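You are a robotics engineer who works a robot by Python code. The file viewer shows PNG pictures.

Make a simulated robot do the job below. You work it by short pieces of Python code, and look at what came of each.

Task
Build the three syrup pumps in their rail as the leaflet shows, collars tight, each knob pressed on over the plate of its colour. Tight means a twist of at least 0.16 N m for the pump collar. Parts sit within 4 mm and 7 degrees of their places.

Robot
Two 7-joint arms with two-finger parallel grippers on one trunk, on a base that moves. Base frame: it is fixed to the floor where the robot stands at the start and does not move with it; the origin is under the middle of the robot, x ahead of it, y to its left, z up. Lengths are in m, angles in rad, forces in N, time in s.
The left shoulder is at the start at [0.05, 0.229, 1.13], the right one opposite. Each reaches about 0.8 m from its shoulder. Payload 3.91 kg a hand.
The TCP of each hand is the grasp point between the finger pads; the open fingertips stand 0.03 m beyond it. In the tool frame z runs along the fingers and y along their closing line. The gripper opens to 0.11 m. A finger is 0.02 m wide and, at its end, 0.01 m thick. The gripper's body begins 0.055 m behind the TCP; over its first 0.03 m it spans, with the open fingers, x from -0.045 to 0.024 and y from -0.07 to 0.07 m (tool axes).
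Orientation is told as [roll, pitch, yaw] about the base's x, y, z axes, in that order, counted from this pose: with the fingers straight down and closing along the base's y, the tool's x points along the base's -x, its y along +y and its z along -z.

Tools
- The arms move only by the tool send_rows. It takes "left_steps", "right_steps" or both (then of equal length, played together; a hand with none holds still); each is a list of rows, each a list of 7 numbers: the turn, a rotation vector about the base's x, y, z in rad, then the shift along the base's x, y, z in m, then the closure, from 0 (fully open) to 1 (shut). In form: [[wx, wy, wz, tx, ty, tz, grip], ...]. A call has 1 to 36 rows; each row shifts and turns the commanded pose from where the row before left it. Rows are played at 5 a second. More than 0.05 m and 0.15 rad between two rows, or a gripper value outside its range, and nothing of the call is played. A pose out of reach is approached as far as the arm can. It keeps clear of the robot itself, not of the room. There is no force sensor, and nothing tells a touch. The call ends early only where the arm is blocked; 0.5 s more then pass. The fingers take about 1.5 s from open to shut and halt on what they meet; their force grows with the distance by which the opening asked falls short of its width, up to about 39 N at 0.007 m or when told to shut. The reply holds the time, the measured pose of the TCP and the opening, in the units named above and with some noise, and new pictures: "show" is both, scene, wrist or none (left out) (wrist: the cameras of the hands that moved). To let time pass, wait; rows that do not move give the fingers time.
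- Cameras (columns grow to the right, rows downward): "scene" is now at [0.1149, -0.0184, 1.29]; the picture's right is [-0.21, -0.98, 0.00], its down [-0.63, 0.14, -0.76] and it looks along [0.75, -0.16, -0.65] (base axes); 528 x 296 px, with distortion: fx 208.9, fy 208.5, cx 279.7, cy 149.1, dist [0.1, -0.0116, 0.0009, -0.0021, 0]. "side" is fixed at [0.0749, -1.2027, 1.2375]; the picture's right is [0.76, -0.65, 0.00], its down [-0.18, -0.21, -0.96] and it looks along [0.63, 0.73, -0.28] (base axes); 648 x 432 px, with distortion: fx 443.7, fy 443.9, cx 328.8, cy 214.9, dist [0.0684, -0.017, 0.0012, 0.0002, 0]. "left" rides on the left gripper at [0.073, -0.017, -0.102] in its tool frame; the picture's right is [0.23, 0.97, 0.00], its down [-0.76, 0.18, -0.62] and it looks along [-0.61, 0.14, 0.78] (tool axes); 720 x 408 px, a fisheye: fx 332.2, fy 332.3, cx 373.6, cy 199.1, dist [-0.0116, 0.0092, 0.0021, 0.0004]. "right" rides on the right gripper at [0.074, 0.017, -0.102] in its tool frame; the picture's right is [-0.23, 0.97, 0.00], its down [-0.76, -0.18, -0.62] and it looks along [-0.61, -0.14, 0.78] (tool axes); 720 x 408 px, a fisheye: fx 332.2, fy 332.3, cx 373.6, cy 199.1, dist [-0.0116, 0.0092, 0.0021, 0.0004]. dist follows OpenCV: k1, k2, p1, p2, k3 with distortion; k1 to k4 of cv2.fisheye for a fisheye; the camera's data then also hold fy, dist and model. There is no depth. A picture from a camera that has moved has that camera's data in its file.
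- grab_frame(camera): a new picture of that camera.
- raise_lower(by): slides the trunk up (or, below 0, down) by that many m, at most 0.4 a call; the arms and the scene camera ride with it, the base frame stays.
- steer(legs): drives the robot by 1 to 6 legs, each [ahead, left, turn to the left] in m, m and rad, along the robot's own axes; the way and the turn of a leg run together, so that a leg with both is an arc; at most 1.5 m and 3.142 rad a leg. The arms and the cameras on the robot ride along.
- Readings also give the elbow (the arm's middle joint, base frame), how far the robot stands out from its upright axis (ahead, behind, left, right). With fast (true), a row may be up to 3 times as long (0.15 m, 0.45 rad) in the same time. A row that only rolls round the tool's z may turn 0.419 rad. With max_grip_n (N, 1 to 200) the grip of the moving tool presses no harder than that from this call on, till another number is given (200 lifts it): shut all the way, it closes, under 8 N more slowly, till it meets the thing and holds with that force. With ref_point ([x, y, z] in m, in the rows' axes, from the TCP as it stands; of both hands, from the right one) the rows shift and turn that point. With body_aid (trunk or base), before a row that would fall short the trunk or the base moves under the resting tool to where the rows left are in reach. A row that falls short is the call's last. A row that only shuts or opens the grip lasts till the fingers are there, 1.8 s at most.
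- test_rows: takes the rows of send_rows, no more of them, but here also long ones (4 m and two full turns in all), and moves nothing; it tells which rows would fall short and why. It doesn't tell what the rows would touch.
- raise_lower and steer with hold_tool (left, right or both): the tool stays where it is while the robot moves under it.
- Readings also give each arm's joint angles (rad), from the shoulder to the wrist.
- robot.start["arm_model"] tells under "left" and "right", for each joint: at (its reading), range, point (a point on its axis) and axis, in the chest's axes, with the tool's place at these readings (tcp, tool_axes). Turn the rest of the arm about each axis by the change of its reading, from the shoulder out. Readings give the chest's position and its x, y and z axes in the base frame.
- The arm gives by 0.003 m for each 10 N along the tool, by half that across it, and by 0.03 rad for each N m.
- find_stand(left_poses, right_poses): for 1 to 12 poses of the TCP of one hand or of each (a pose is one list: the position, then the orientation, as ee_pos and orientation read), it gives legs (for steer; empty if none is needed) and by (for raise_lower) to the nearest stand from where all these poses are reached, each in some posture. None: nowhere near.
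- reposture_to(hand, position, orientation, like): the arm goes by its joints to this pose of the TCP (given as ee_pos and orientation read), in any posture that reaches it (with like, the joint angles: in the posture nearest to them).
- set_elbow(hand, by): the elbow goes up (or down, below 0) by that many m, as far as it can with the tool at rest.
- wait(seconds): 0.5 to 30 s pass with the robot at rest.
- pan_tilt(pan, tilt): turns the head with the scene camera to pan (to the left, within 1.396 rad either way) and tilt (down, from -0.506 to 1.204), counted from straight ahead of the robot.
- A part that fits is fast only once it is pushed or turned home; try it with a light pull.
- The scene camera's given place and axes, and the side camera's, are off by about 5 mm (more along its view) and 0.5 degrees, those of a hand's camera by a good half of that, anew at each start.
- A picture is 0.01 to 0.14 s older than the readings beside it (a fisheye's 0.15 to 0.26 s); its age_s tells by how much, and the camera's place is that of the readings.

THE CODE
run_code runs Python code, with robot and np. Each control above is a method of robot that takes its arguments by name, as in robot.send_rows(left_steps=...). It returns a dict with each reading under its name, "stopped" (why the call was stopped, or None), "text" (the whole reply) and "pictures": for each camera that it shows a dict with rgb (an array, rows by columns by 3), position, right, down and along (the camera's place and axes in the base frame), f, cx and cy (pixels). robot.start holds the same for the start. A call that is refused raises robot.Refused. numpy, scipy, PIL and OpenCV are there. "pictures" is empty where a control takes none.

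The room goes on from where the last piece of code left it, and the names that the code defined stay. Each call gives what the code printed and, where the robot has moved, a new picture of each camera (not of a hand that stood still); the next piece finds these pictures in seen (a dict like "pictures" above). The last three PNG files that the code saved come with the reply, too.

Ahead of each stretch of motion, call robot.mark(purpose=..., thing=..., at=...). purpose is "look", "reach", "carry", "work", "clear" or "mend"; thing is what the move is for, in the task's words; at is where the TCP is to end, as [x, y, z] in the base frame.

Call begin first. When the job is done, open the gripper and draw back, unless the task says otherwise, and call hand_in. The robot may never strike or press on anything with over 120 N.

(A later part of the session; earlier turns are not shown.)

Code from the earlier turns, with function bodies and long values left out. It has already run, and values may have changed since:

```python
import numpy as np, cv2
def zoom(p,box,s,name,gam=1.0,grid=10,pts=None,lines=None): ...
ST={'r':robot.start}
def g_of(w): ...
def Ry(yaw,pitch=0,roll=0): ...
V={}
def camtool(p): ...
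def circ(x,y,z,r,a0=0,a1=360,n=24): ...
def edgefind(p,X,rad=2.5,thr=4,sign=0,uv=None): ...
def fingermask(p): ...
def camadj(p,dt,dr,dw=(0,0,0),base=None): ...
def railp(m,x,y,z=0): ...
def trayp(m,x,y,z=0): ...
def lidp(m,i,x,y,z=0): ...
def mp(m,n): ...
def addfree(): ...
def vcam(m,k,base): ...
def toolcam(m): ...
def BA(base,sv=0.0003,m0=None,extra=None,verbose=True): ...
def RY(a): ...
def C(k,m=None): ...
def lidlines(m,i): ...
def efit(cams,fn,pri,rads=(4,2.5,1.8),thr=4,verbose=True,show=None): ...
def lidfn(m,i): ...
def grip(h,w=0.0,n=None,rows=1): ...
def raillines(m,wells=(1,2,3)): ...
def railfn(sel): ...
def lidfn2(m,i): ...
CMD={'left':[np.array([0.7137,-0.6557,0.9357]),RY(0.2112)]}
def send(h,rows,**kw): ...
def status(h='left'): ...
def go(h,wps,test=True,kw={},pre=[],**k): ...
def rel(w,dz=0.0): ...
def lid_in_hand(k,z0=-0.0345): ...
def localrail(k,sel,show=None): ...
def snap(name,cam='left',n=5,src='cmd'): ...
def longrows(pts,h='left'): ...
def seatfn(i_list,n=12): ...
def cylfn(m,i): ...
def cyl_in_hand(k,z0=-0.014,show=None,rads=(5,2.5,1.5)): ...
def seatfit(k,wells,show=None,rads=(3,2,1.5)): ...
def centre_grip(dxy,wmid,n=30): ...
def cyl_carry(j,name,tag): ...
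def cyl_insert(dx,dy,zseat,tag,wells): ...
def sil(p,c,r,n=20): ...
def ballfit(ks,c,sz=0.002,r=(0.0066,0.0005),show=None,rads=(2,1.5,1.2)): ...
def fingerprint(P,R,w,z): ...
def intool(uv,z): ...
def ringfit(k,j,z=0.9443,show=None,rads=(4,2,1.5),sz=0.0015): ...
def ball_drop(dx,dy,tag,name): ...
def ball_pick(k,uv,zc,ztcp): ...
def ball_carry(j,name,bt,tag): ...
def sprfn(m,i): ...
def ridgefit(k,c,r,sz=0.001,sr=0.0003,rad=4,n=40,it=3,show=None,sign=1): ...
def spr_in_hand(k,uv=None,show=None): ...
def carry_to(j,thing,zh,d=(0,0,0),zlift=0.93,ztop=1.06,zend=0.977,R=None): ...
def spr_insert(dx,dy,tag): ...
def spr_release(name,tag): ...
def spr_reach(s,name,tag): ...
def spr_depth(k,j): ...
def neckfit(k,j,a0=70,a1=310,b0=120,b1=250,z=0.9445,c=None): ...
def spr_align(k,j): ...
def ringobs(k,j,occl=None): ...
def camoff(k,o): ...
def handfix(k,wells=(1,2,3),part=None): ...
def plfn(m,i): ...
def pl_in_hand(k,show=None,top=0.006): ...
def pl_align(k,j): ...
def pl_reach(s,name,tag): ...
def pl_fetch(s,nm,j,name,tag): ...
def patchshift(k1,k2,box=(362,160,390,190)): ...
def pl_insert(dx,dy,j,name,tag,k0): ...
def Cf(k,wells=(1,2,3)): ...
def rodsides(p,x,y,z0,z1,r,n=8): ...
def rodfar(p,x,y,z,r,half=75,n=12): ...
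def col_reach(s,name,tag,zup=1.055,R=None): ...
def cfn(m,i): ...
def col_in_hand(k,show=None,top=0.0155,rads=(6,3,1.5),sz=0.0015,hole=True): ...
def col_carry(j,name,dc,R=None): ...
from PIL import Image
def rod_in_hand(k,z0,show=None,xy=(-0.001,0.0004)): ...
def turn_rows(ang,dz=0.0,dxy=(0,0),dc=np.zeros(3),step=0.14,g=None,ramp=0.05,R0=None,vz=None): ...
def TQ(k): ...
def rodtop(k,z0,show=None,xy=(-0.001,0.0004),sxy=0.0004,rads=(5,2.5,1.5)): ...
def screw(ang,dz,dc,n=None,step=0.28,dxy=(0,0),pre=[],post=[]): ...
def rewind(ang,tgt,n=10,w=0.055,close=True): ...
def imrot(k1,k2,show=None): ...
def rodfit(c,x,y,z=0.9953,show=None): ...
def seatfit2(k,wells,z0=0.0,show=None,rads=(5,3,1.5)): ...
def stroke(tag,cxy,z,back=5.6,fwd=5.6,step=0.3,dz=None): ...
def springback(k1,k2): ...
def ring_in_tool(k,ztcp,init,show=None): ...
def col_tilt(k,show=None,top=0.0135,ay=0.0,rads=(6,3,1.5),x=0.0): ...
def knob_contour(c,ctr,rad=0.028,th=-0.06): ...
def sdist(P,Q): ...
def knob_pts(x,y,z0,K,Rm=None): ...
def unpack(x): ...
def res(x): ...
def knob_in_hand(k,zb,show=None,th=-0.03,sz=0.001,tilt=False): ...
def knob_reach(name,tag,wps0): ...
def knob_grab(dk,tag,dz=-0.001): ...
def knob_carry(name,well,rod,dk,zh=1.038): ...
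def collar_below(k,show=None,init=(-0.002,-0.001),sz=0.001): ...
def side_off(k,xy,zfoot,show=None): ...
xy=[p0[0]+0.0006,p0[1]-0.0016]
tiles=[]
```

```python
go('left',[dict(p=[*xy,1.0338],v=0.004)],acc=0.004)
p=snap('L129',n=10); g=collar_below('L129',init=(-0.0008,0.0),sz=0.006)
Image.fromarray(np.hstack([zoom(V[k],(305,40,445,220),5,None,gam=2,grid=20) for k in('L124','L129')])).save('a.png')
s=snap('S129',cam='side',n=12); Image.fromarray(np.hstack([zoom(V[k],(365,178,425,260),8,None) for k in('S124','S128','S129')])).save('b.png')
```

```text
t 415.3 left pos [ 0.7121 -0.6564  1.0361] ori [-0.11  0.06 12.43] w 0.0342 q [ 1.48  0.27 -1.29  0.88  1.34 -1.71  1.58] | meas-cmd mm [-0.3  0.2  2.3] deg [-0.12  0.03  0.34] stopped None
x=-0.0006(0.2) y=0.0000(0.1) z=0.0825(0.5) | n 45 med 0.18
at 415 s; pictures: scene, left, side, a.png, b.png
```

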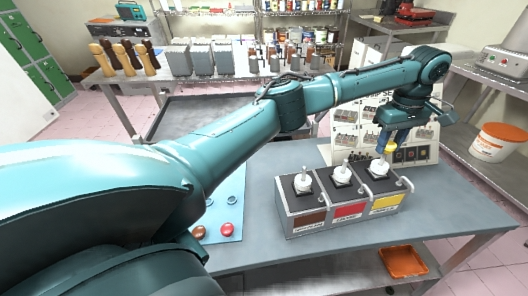

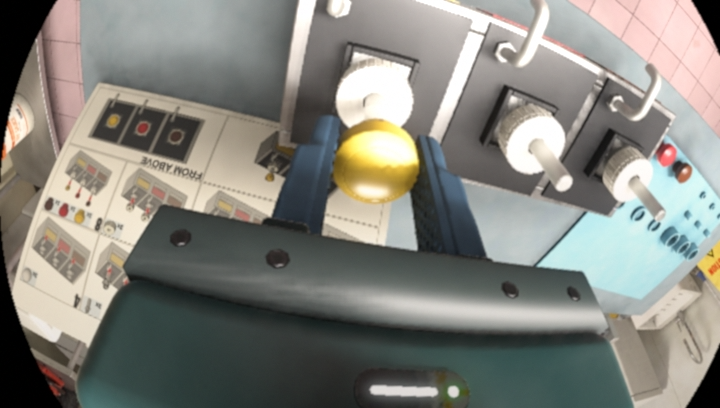

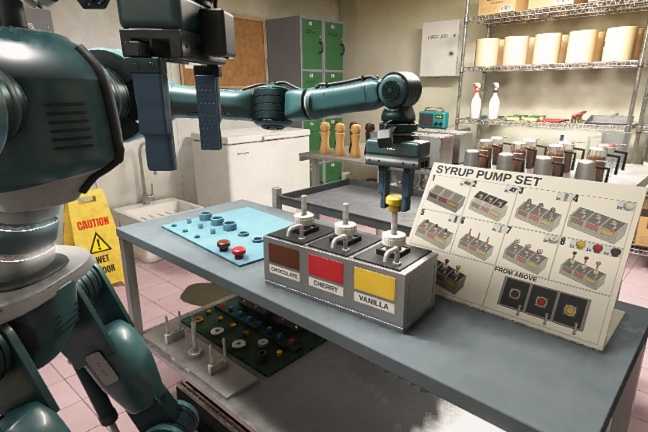

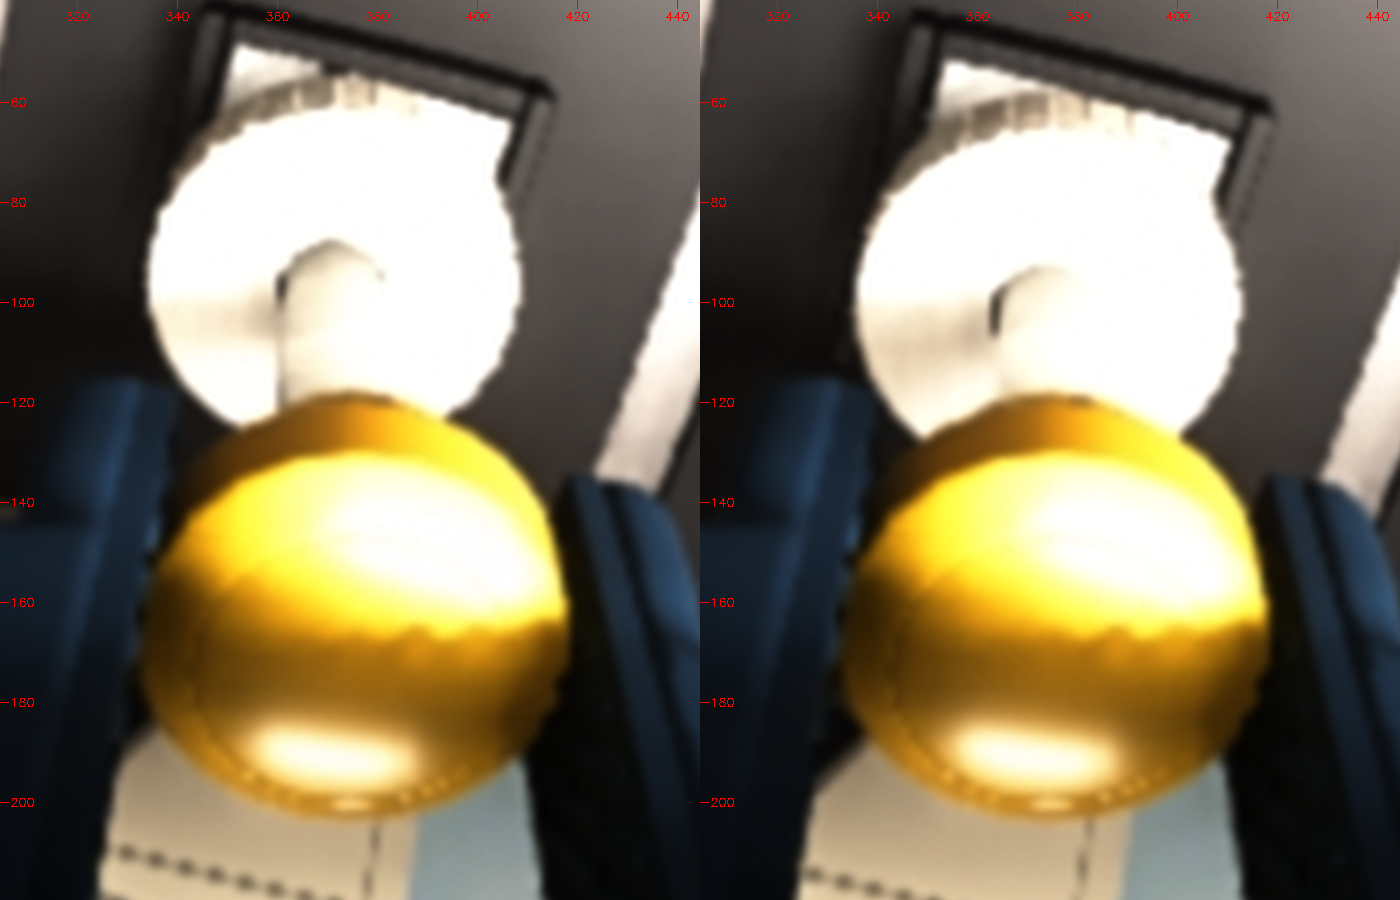

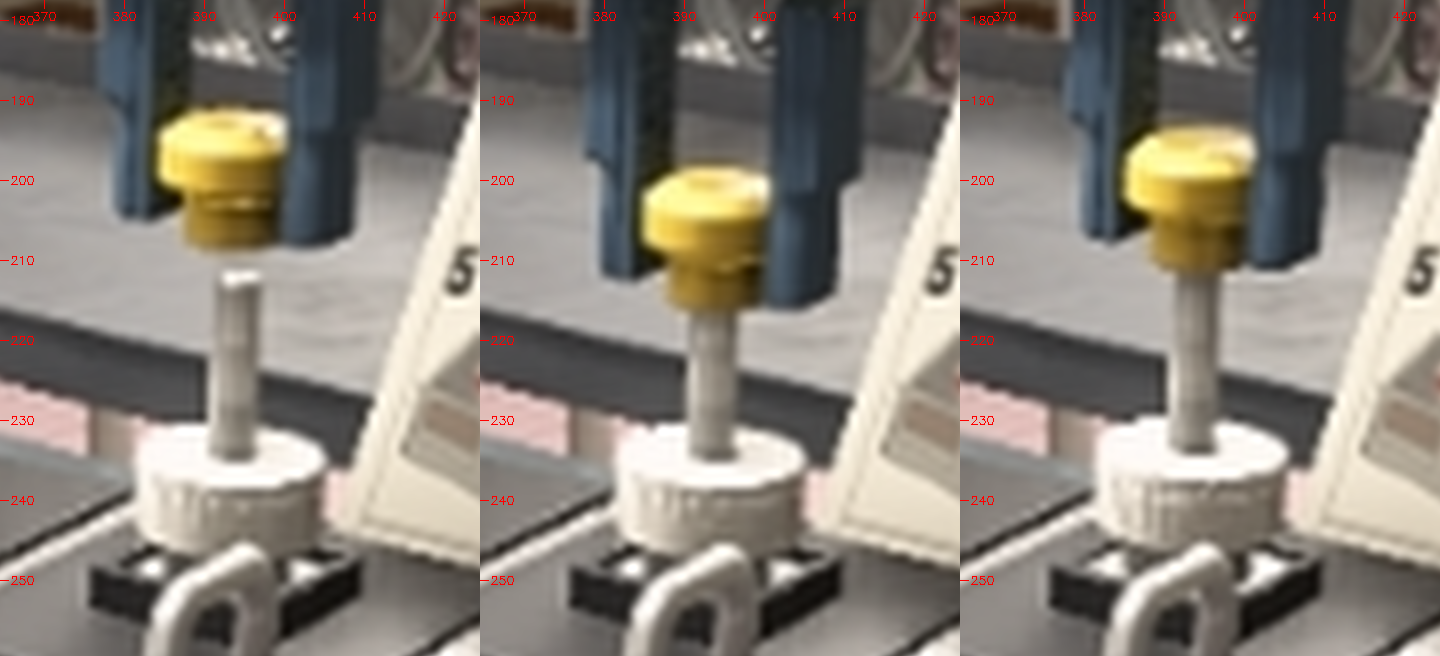

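```python
go('left',[dict(p=[*xy,1.0165],v=0.005)],acc=0.004)
s=snap('S130',cam='side',n=8)
robot.mark(purpose='clear',thing='yellow knob',at=[*xy,1.06])
send('left',[[0,0,0,0,0,0.001,g_of(0.056)]])
dk=knob_reach('red','L131',[dict(p=[*xy,1.05],b=0,v=0.025),dict(p=[*xy,1.066],b=0.015),dict(p=[0.655,-0.36,1.05],R=Ry(5),b=0.06)])
s=snap('S131',cam='side',n=12); Image.fromarray(np.hstack([zoom(V[k],(365,178,425,275),8,None) for k in('S121','S130','S131')])).save('b.png')
```

```text
t 416.3 left pos [ 0.7127 -0.6577  1.0193] ori [-0.23  0.   12.43] w 0.0342 q [ 1.46  0.27 -1.29  0.88  1.32 -1.68  1.58] | meas-cmd mm [ 0.3 -1.1  2.8] deg [-0.22 -0.05  0.34] stopped None
t 417.1 left pos [ 0.7126 -0.6577  1.0194] ori [-0.23  0.   12.43] w 0.0565 q [ 1.46  0.27 -1.29  0.87  1.32 -1.68  1.58] | meas-cmd mm [ 0.2 -1.1  1.9] deg [-0.22 -0.05  0.34] stopped None
t 421.7 left pos [ 0.6108 -0.2175  0.8306] ori [ 0.06 -0.11  5.1 ] w 0.0565 q [ 0.84  1.63 -1.63  2.24  1.04 -0.95  1.65] | meas-cmd mm [0.4 0.3 1.1] deg [ 0.07 -0.11  0.1 ] stopped None
L131 knob foot in tool [0.0009 0.0001 0.0369] tilt 0.000 bleed px 0.1 n 125
at 422 s; pictures: scene, left, side, a.png, b.png
```

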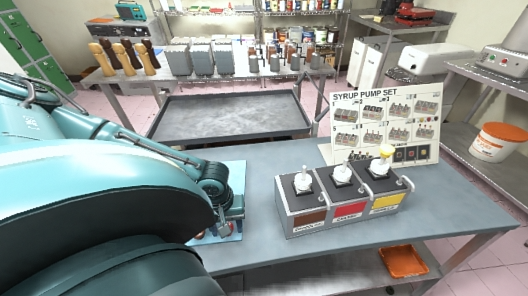

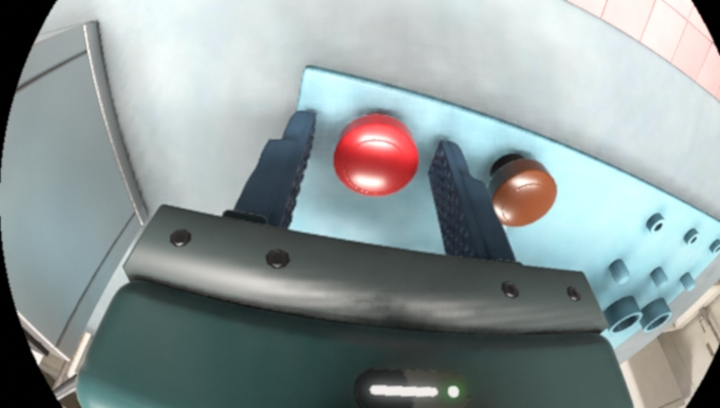

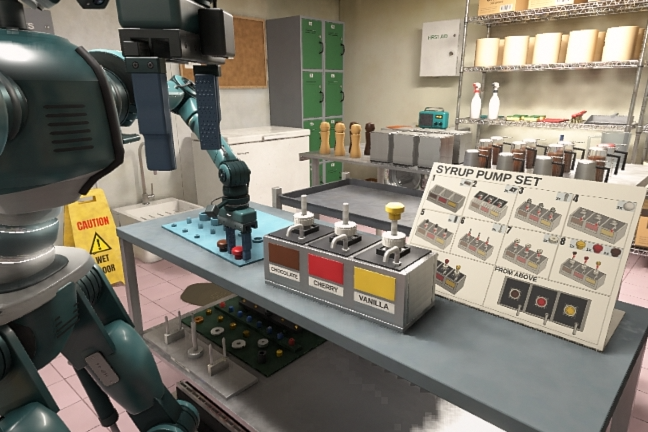

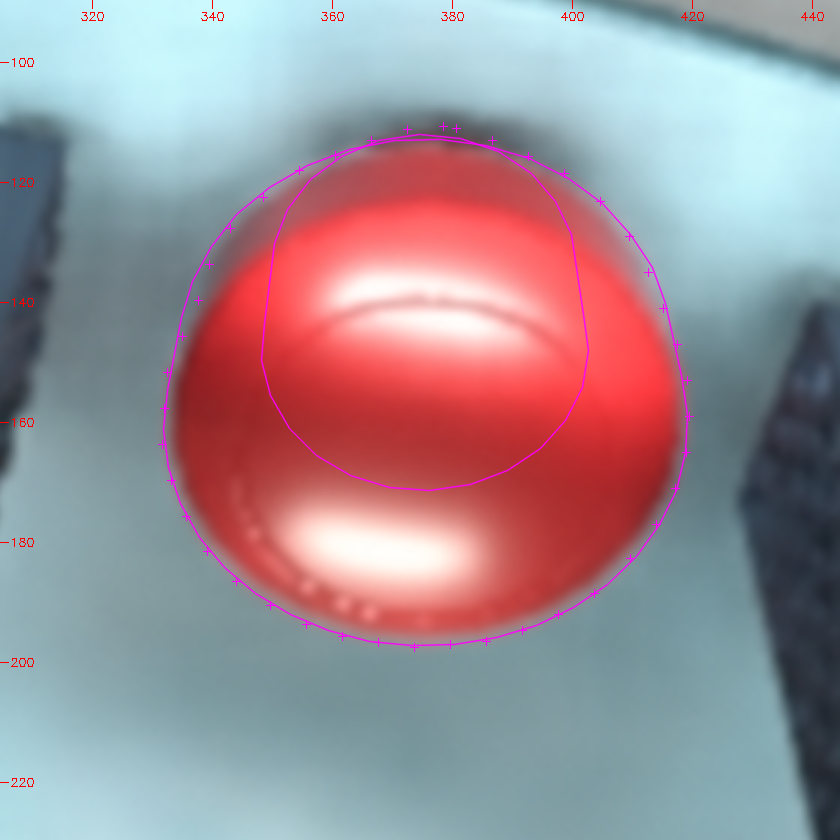

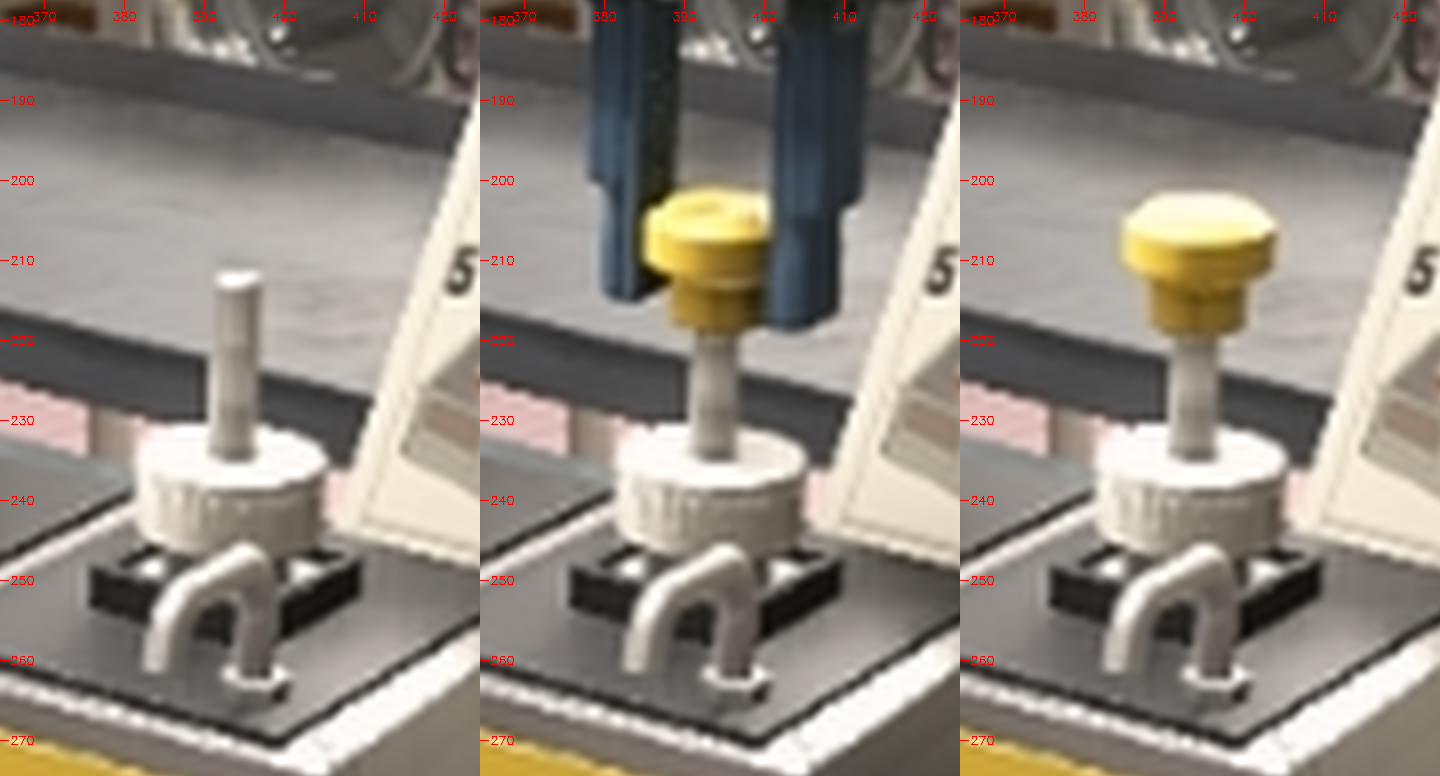

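```python
RD={}
for j,(x,y) in {2:(0.6885,-0.5425),1:(0.6635,-0.4300)}.items():
    out=[]
    for k in ['L124','L125','L129']:
        c=camoff(k,np.array([0,0,0.0018,0,0,0])); g=rodfit(c,x,y); out.append([g['x'],g['y']])
    RD[j]=np.median(out,0)
print(RD)
RD[2]=0.5*(RD[2]+np.array([0.689,-0.5428]))
dk=knob_grab(dk,'L132',dz=-0.0003)
knob_carry('red','cherry',RD[2],dk)
p=snap('L133',n=10); g=collar_below('L133',show='b.png',init=(-0.001,0)); print('knob',dk)
s=snap('S133',cam='side',n=12); print('side offset',side_off('S133',RD[2],p['ee'][2]-dk[2],show='c.png'))
```

```text
x=0.6884(0.2) y=-0.5446(0.7) z=0.9953(0.7) | n 26 med 0.07
x=0.6886(0.2) y=-0.5441(0.7) z=0.9957(0.6) | n 27 med 0.16
x=0.6892(0.2) y=-0.5408(0.7) z=0.9960(0.7) | n 26 med 0.28
x=0.6659(0.2) y=-0.4304(1.2) z=0.9950(0.6) | n 24 med 0.22
x=0.6659(0.2) y=-0.4294(1.2) z=0.9949(0.6) | n 28 med 0.32
x=0.6652(0.2) y=-0.4336(1.2) z=0.9946(0.6) | n 27 med 0.52
{2: array([ 0.6886, -0.5441]), 1: array([ 0.6659, -0.4304])}
t 422.5 left pos [ 0.6087 -0.2177  0.8319] ori [ 0.06 -0.11  5.1 ] w 0.0343 q [ 0.84  1.63 -1.63  2.25  1.04 -0.95  1.66] | meas-cmd mm [0.  0.5 2.7] deg [ 0.07 -0.11  0.1 ] stopped None
L132 knob foot in tool [-0.0014  0.0004  0.0363] tilt -0.000 bleed px 0.9 n 133
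t 426.7 left pos [ 0.6878 -0.5446  1.0408] ori [-0.23  0.11 11.92] w 0.0343 q [ 1.38  0.68 -1.23  1.53  1.41 -1.78  1.81] | meas-cmd mm [ 0.3 -0.4  2.8] deg [-0.25  0.06 -0.17] stopped None
x=-0.0010(0.2) y=0.0012(0.1) z=0.0903(0.4) | n 47 med 0.14
knob [-0.0014  0.0004  0.0363]
s=-0.0007(0.3) | n 11 med 0.16
s=-0.0015(0.3) rh=0.0104(0.3) | n 20 med 0.27
side offset 0.000785869833797844
at 427 s; pictures: scene, left, side, a.png, b.png, c.png
```

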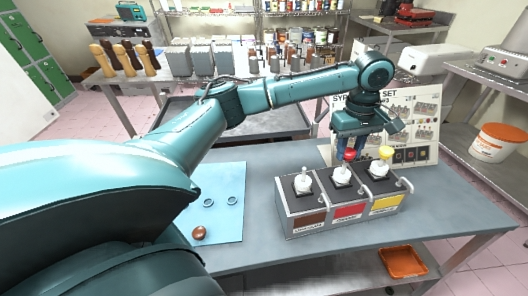

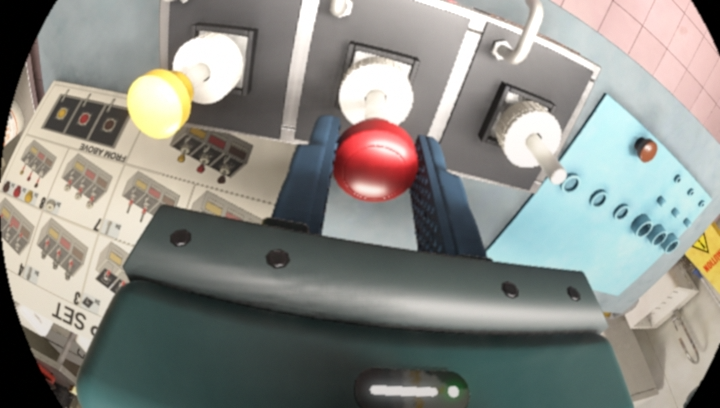

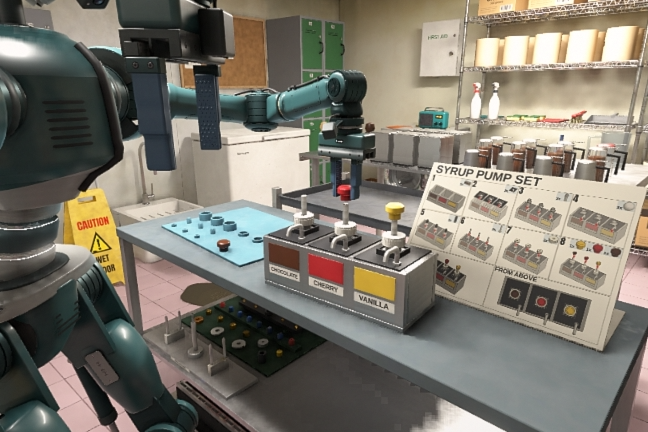

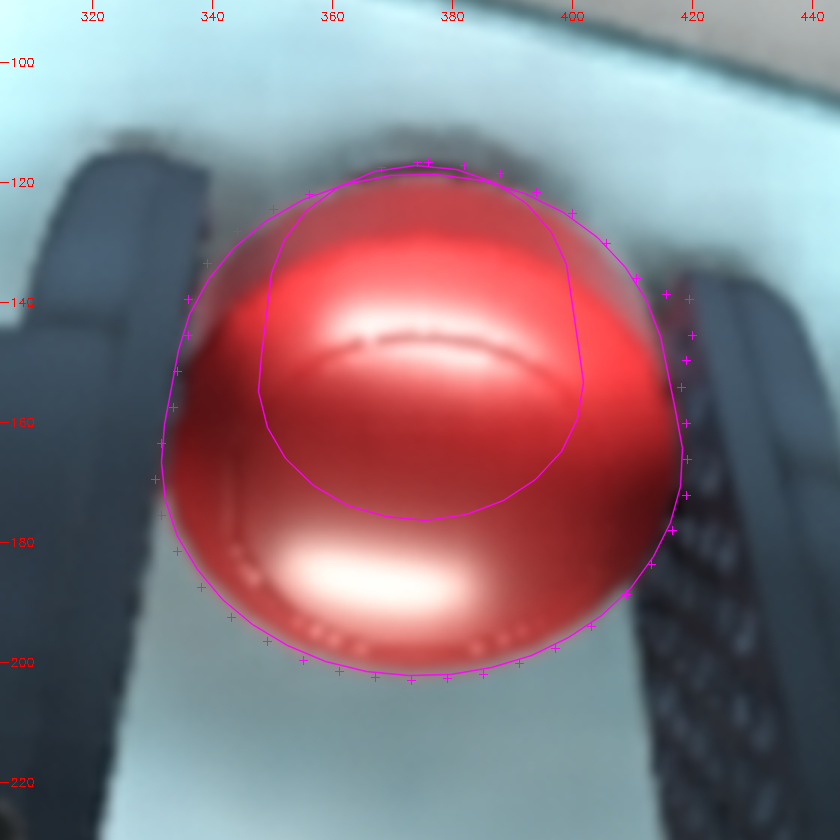

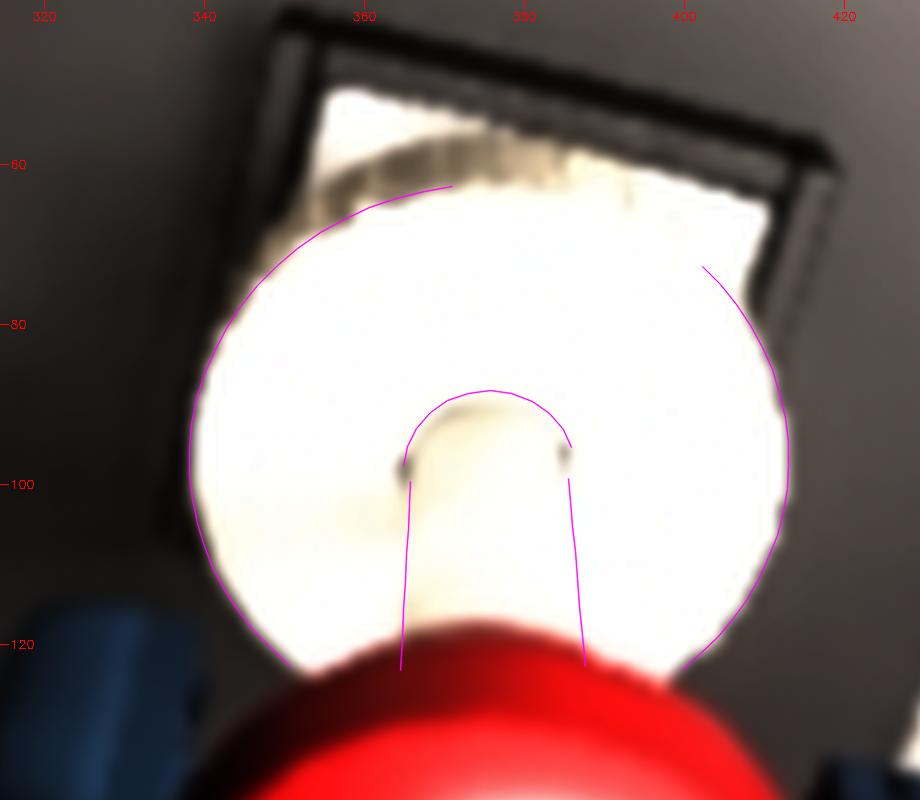

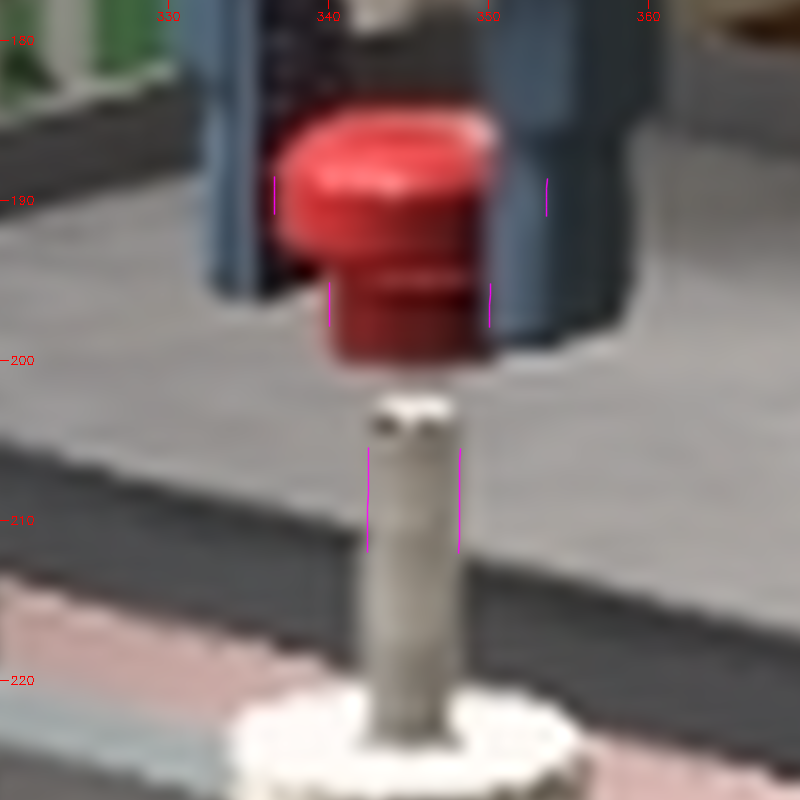

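```python
def knob_press(name,well,sh,tag,box,dzk=0.0):
    p0=CMD['left'][0].copy(); xy=[p0[0]+sh[0],p0[1]+sh[1]]
    go('left',[dict(p=[*xy,1.0335+dzk],v=0.003,b=0),dict(p=[*xy,1.0245+dzk],v=0.003)],acc=0.003)
    snap(tag+'a',n=4); snap('S'+tag+'a',cam='side',n=6)
    if ST['r']['left_ee_pos'][2]>1.0295+dzk: raise RuntimeError('not entered')
    robot.mark(purpose='work',thing='%s knob: press it onto the %s rod'%(name,well),at=[*xy,1.019])
    go('left',[dict(p=[*xy,1.0065+dzk],v=0.003)],acc=0.003)
    snap(tag+'b',n=4); snap('S'+tag+'b',cam='side',n=8)
    if ST['r']['left_ee_pos'][2]>1.0225+dzk: raise RuntimeError('not home')
    robot.mark(purpose='work',thing='%s knob: light pull to try that it is fast'%name,at=[*xy,1.036])
    go('left',[dict(p=[*xy,1.0335+dzk],v=0.006)],acc=0.004)
    snap(tag+'c',n=4); snap('S'+tag+'c',cam='side',n=10)
    Image.fromarray(np.hstack([zoom(V['S'+tag+q],box,8,None) for q in 'abc'])).save('a.png')
    Image.fromarray(np.hstack([zoom(V[tag+q],(305,40,445,220),3.4,None,gam=2,grid=20) for q in 'abc'])).save('b.png')
    return xy
xy=knob_press('red','cherry',(0.0003,0.0008),'L134',(318,170,378,252),dzk=0.0003)
```

```text
t 428.1 left pos [ 0.689  -0.5437  1.0283] ori [-0.11  0.11 11.92] w 0.0343 q [ 1.36  0.68 -1.24  1.53  1.4  -1.76  1.8 ] | meas-cmd mm [ 1.2 -0.3  3.5] deg [-0.14  0.09 -0.17] stopped None
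t 429.8 left pos [ 0.6871 -0.5432  1.0218] ori [-0.23  0.06 11.92] w 0.0343 q [ 1.34  0.68 -1.24  1.53  1.38 -1.74  1.8 ] | meas-cmd mm [-0.7  0.2 15. ] deg [-0.24  0.01 -0.17] stopped None
t 431.0 left pos [ 0.6885 -0.5419  1.0364] ori [-0.11  0.11 11.92] w 0.0343 q [ 1.36  0.68 -1.22  1.54  1.4  -1.78  1.8 ] | meas-cmd mm [0.7 1.5 2.6] deg [-0.14  0.09 -0.17] stopped None
at 431 s; pictures: scene, left, side, a.png, b.png
```

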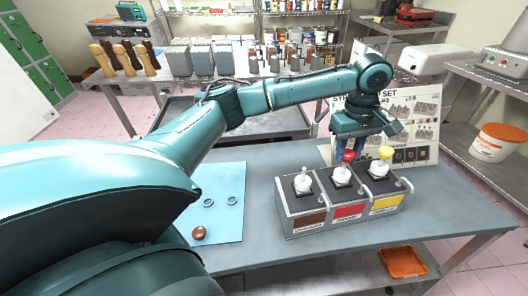

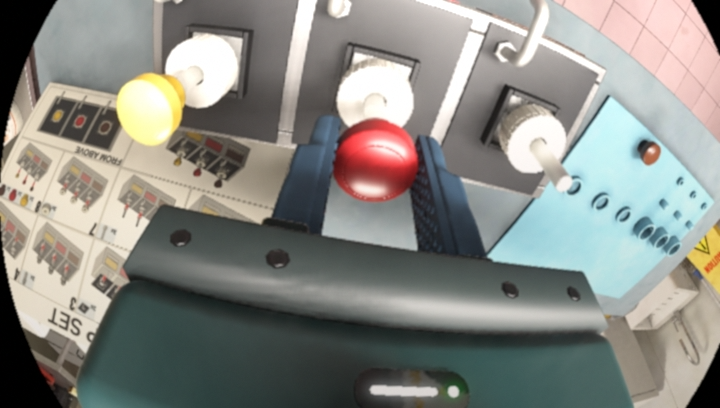

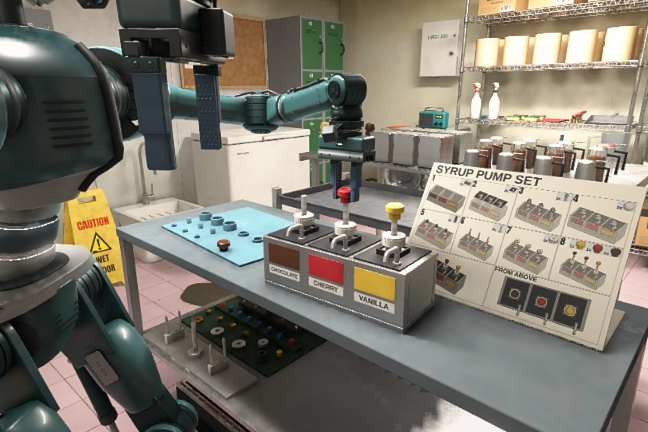

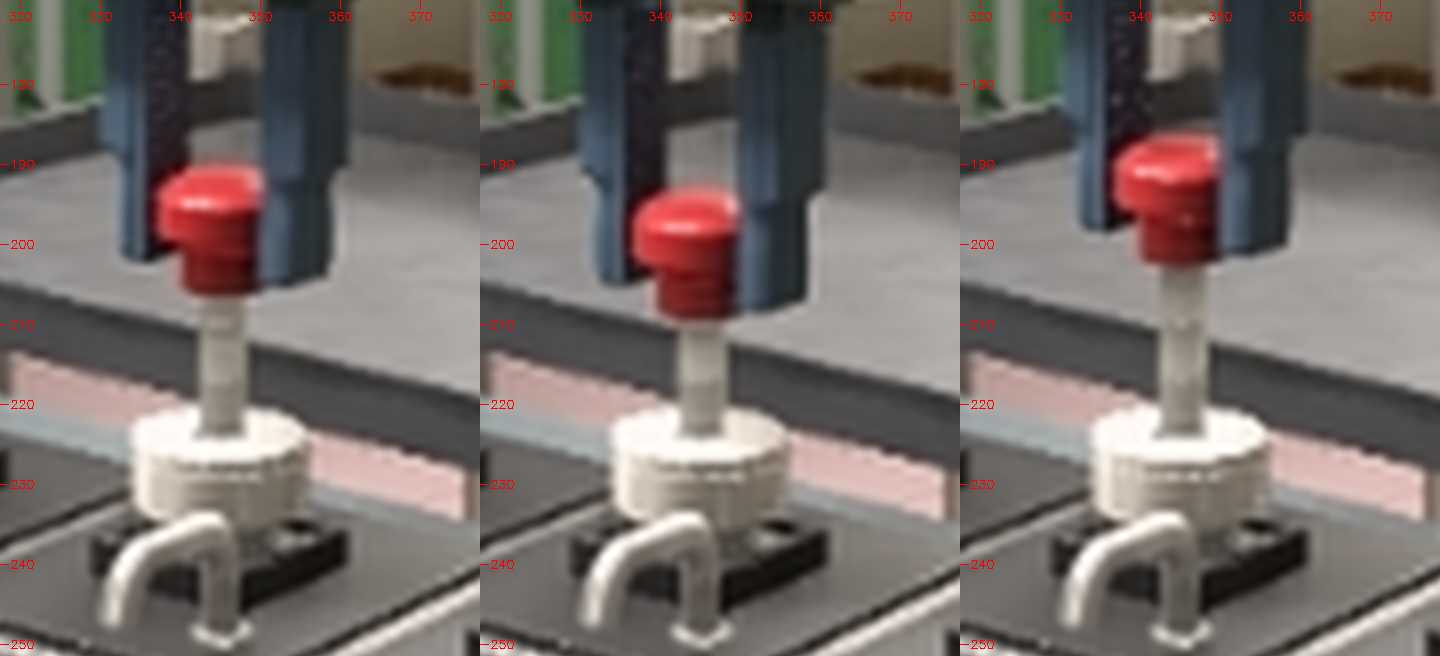

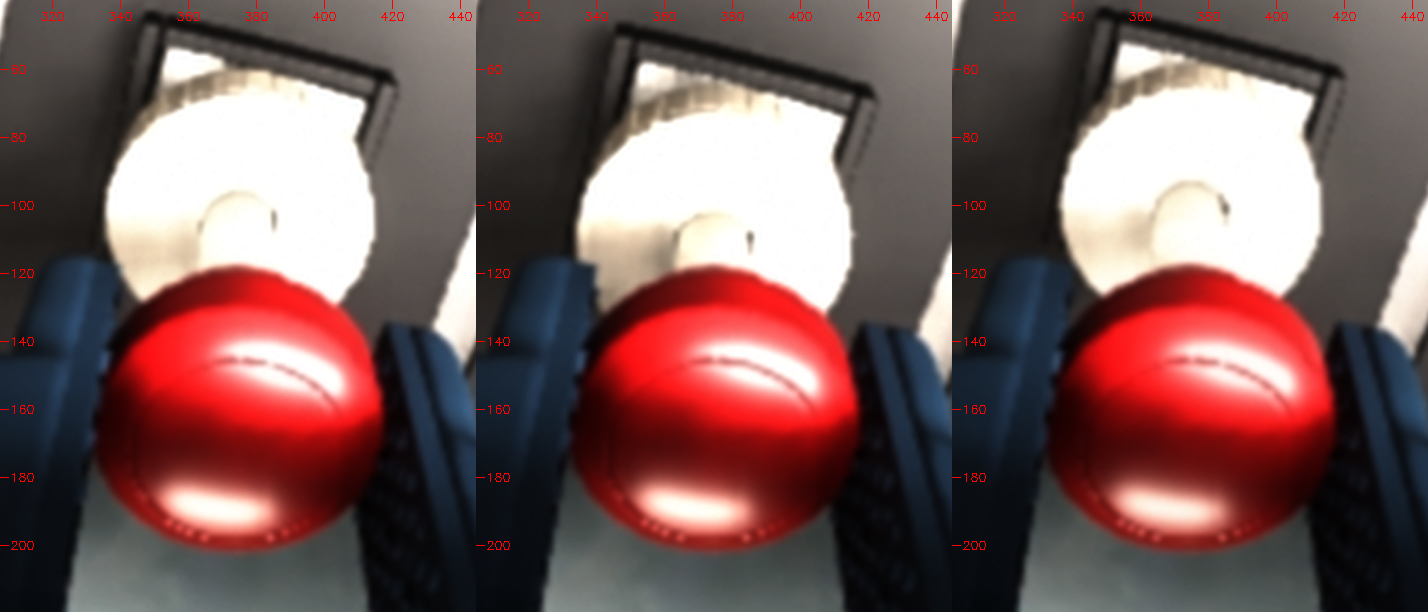

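```python
collar_below('L134b',init=(-0.001,0.0004),sz=0.006); collar_below('L127',init=(-0.001,0.0004),sz=0.006)
Image.fromarray(np.hstack([zoom(V[k],(333,190,358,218),19,None,grid=5) for k in('S133','S131','SL134c')])).save('a.png')
```

```text
x=-0.0015(0.2) y=0.0005(0.1) z=0.0704(0.6) | n 35 med 0.26
x=-0.0002(0.2) y=0.0002(0.1) z=0.0679(0.6) | n 37 med 0.23
at 431 s; pictures: a.png
```

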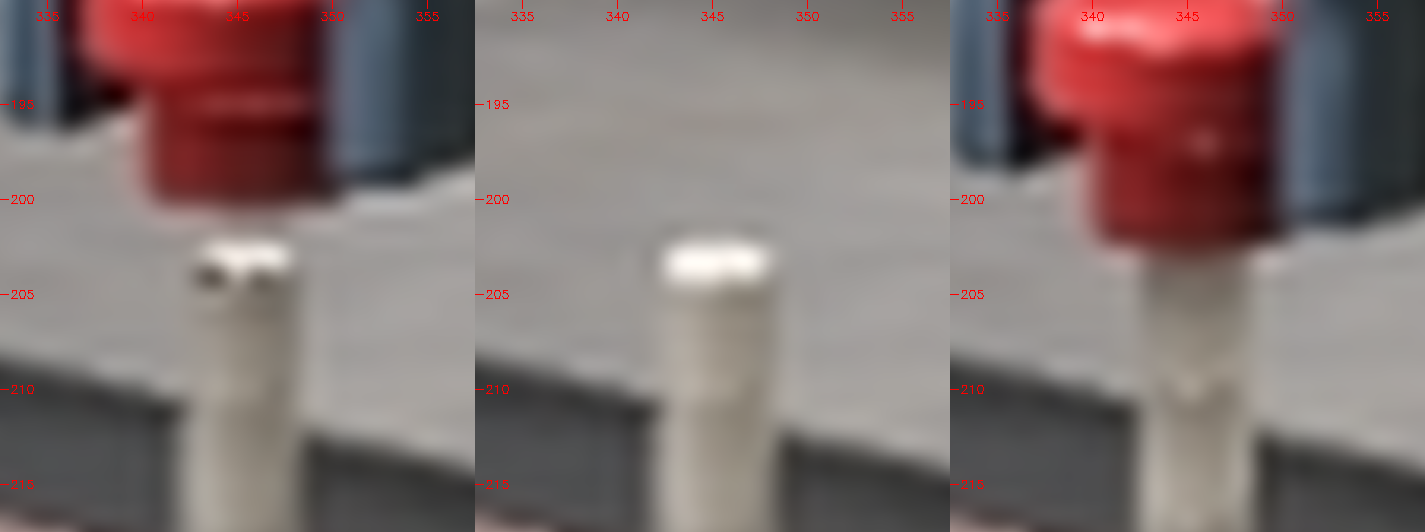

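```python
go('left',[dict(p=[*xy,1.0155],v=0.005)],acc=0.004)
robot.mark(purpose='clear',thing='red knob',at=[*xy,1.06])
send('left',[[0,0,0,0,0,0.002,g_of(0.056)]])
dk=knob_reach('brown','L135',[dict(p=[*xy,1.05],b=0,v=0.025),dict(p=[*xy,1.066],b=0.015),dict(p=[0.65,-0.34,1.05],R=Ry(5),b=0.06)])
s=snap('S135',cam='side',n=12); zoom(s,(275,175,430,275),9,'b.png')
```

```text
t 432.1 left pos [ 0.6889 -0.5439  1.0218] ori [-0.23  0.06 11.97] w 0.0343 q [ 1.37  0.68 -1.27  1.53  1.41 -1.74  1.8 ] | meas-cmd mm [ 1.1 -0.5  6.3] deg [-0.24  0.01 -0.11] stopped None
t 432.9 left pos [ 0.6884 -0.5439  1.0214] ori [-0.23  0.06 11.97] w 0.0564 q [ 1.37  0.68 -1.27  1.54  1.41 -1.74  1.8 ] | meas-cmd mm [ 0.6 -0.5  3.9] deg [-0.24  0.01 -0.11] stopped None
t 437.3 left pos [ 0.606  -0.1412  0.8335] ori [-0.11 -0.06  4.98] w 0.0564 q [ 0.98  1.85 -1.89  2.23  1.06 -0.79  1.44] | meas-cmd mm [-0.4  0.4  4. ] deg [-0.11 -0.07 -0.02] stopped None
L135 knob foot in tool [-0.0002  0.0005  0.0386] tilt 0.000 bleed px -0.6 n 120
at 437 s; pictures: scene, left, side, a.png, b.png
```

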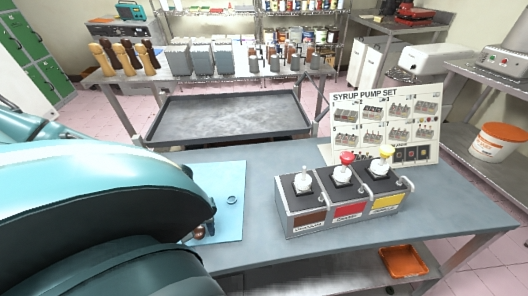

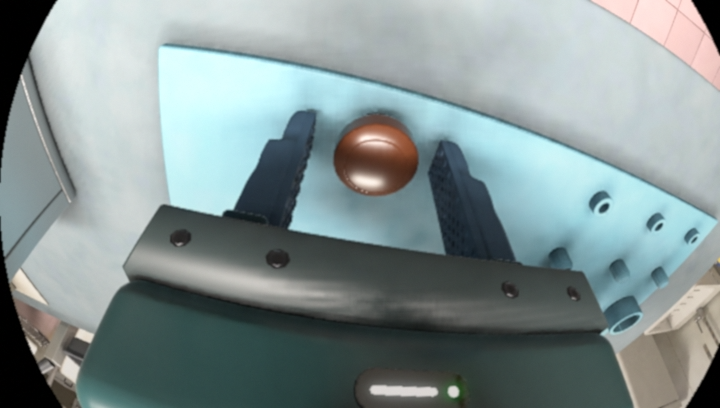

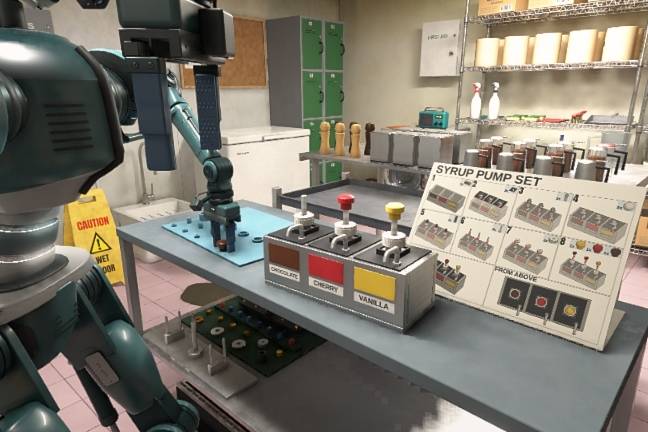

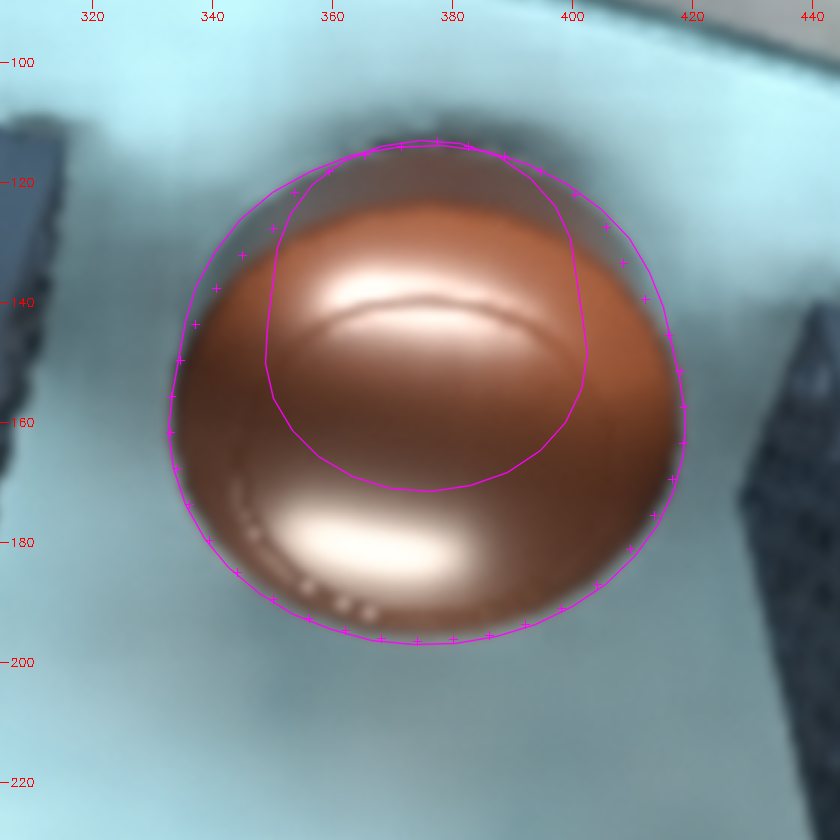

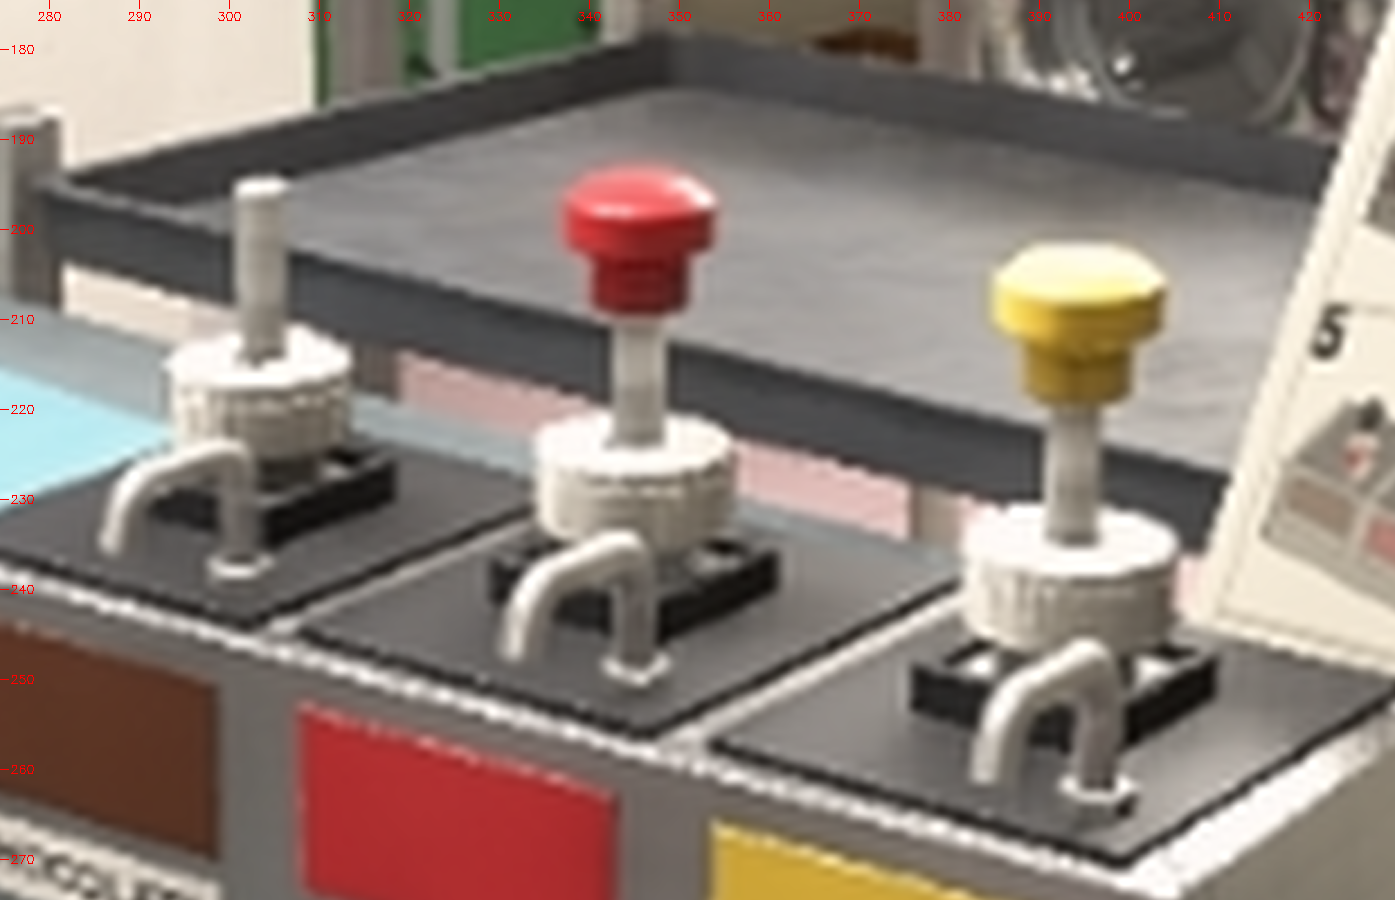

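```python
for k in ['L133','L134a','L134c']:
    c=camoff(k,np.array([0,0,0.002,0,0,0])); a=rodfit(c,0.665,-0.430)
    b=efit([c],lambda m,i:[circ(m['x'],m['y'],m['z'],0.02315,20,200,30)],dict(x=(0.664,.003),y=(-0.430,.003),z=(0.950,0.0005)),rads=(5,3,1.5),thr=8,show='c.png')
    print(k,'rod - collar',np.round([a['x']-b['x'],a['y']-b['y']],4))
dk=np.array([0.0002,0.0004,0.0378])
dk=knob_grab(dk,'L136',dz=-0.0012)
RD[1]=np.array([0.6650,-0.4304])
knob_carry('brown','chocolate',RD[1],dk,zh=1.0375)
p=snap('L137',n=10); g=collar_below('L137',show='b.png',init=(0.0,0)); print('knob',dk)
s=snap('S137',cam='side',n=12); print('side offset',side_off('S137',RD[1],p['ee'][2]-dk[2],show='c.png'))
```

```text
x=0.6651(0.2) y=-0.4313(0.7) z=0.9952(0.7) | n 21 med 0.26
x=0.6641(0.1) y=-0.4307(0.4) z=0.9500(0.5) | n 25 med 0.20
L133 rod - collar [ 0.001  -0.0006]
x=0.6654(0.2) y=-0.4294(0.7) z=0.9949(0.7) | n 23 med 0.28
x=0.6642(0.2) y=-0.4295(0.5) z=0.9500(0.5) | n 21 med 0.22
L134a rod - collar [0.0012 0.    ]
x=0.6663(0.2) y=-0.4264(0.7) z=0.9955(0.7) | n 25 med 0.27
x=0.6649(0.2) y=-0.4266(0.5) z=0.9503(0.5) | n 18 med 0.19
L134c rod - collar [0.0014 0.0002]
t 438.0 left pos [ 0.6058 -0.1406  0.8312] ori [-0.11 -0.06  5.1 ] w 0.0345 q [ 0.98  1.85 -1.89  2.23  1.05 -0.79  1.44] | meas-cmd mm [0.4 1.1 2.9] deg [-0.11 -0.07  0.1 ] stopped None
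L136 knob foot in tool [-0.0029  0.0005  0.0369] tilt 0.000 bleed px -0.1 n 122
t 442.2 left pos [ 0.6631 -0.4317  1.0403] ori [-0.11 -0.11 11.8 ] w 0.0345 q [ 1.24  1.02 -1.09  1.97  1.48 -1.81  1.88] | meas-cmd mm [ 0.8 -0.3  2.8] deg [-0.09 -0.14 -0.29] stopped None
x=-0.0017(0.2) y=0.0018(0.1) z=0.0895(0.4) | n 50 med 0.27
knob [-0.0029  0.0005  0.0369]
s=-0.0005(0.3) | n 15 med 0.28
s=-0.0050(0.4) rh=0.0113(0.4) | n 11 med 0.17
side offset 0.004441887962177406
at 442 s; pictures: scene, left, side, a.png, b.png, c.png
```

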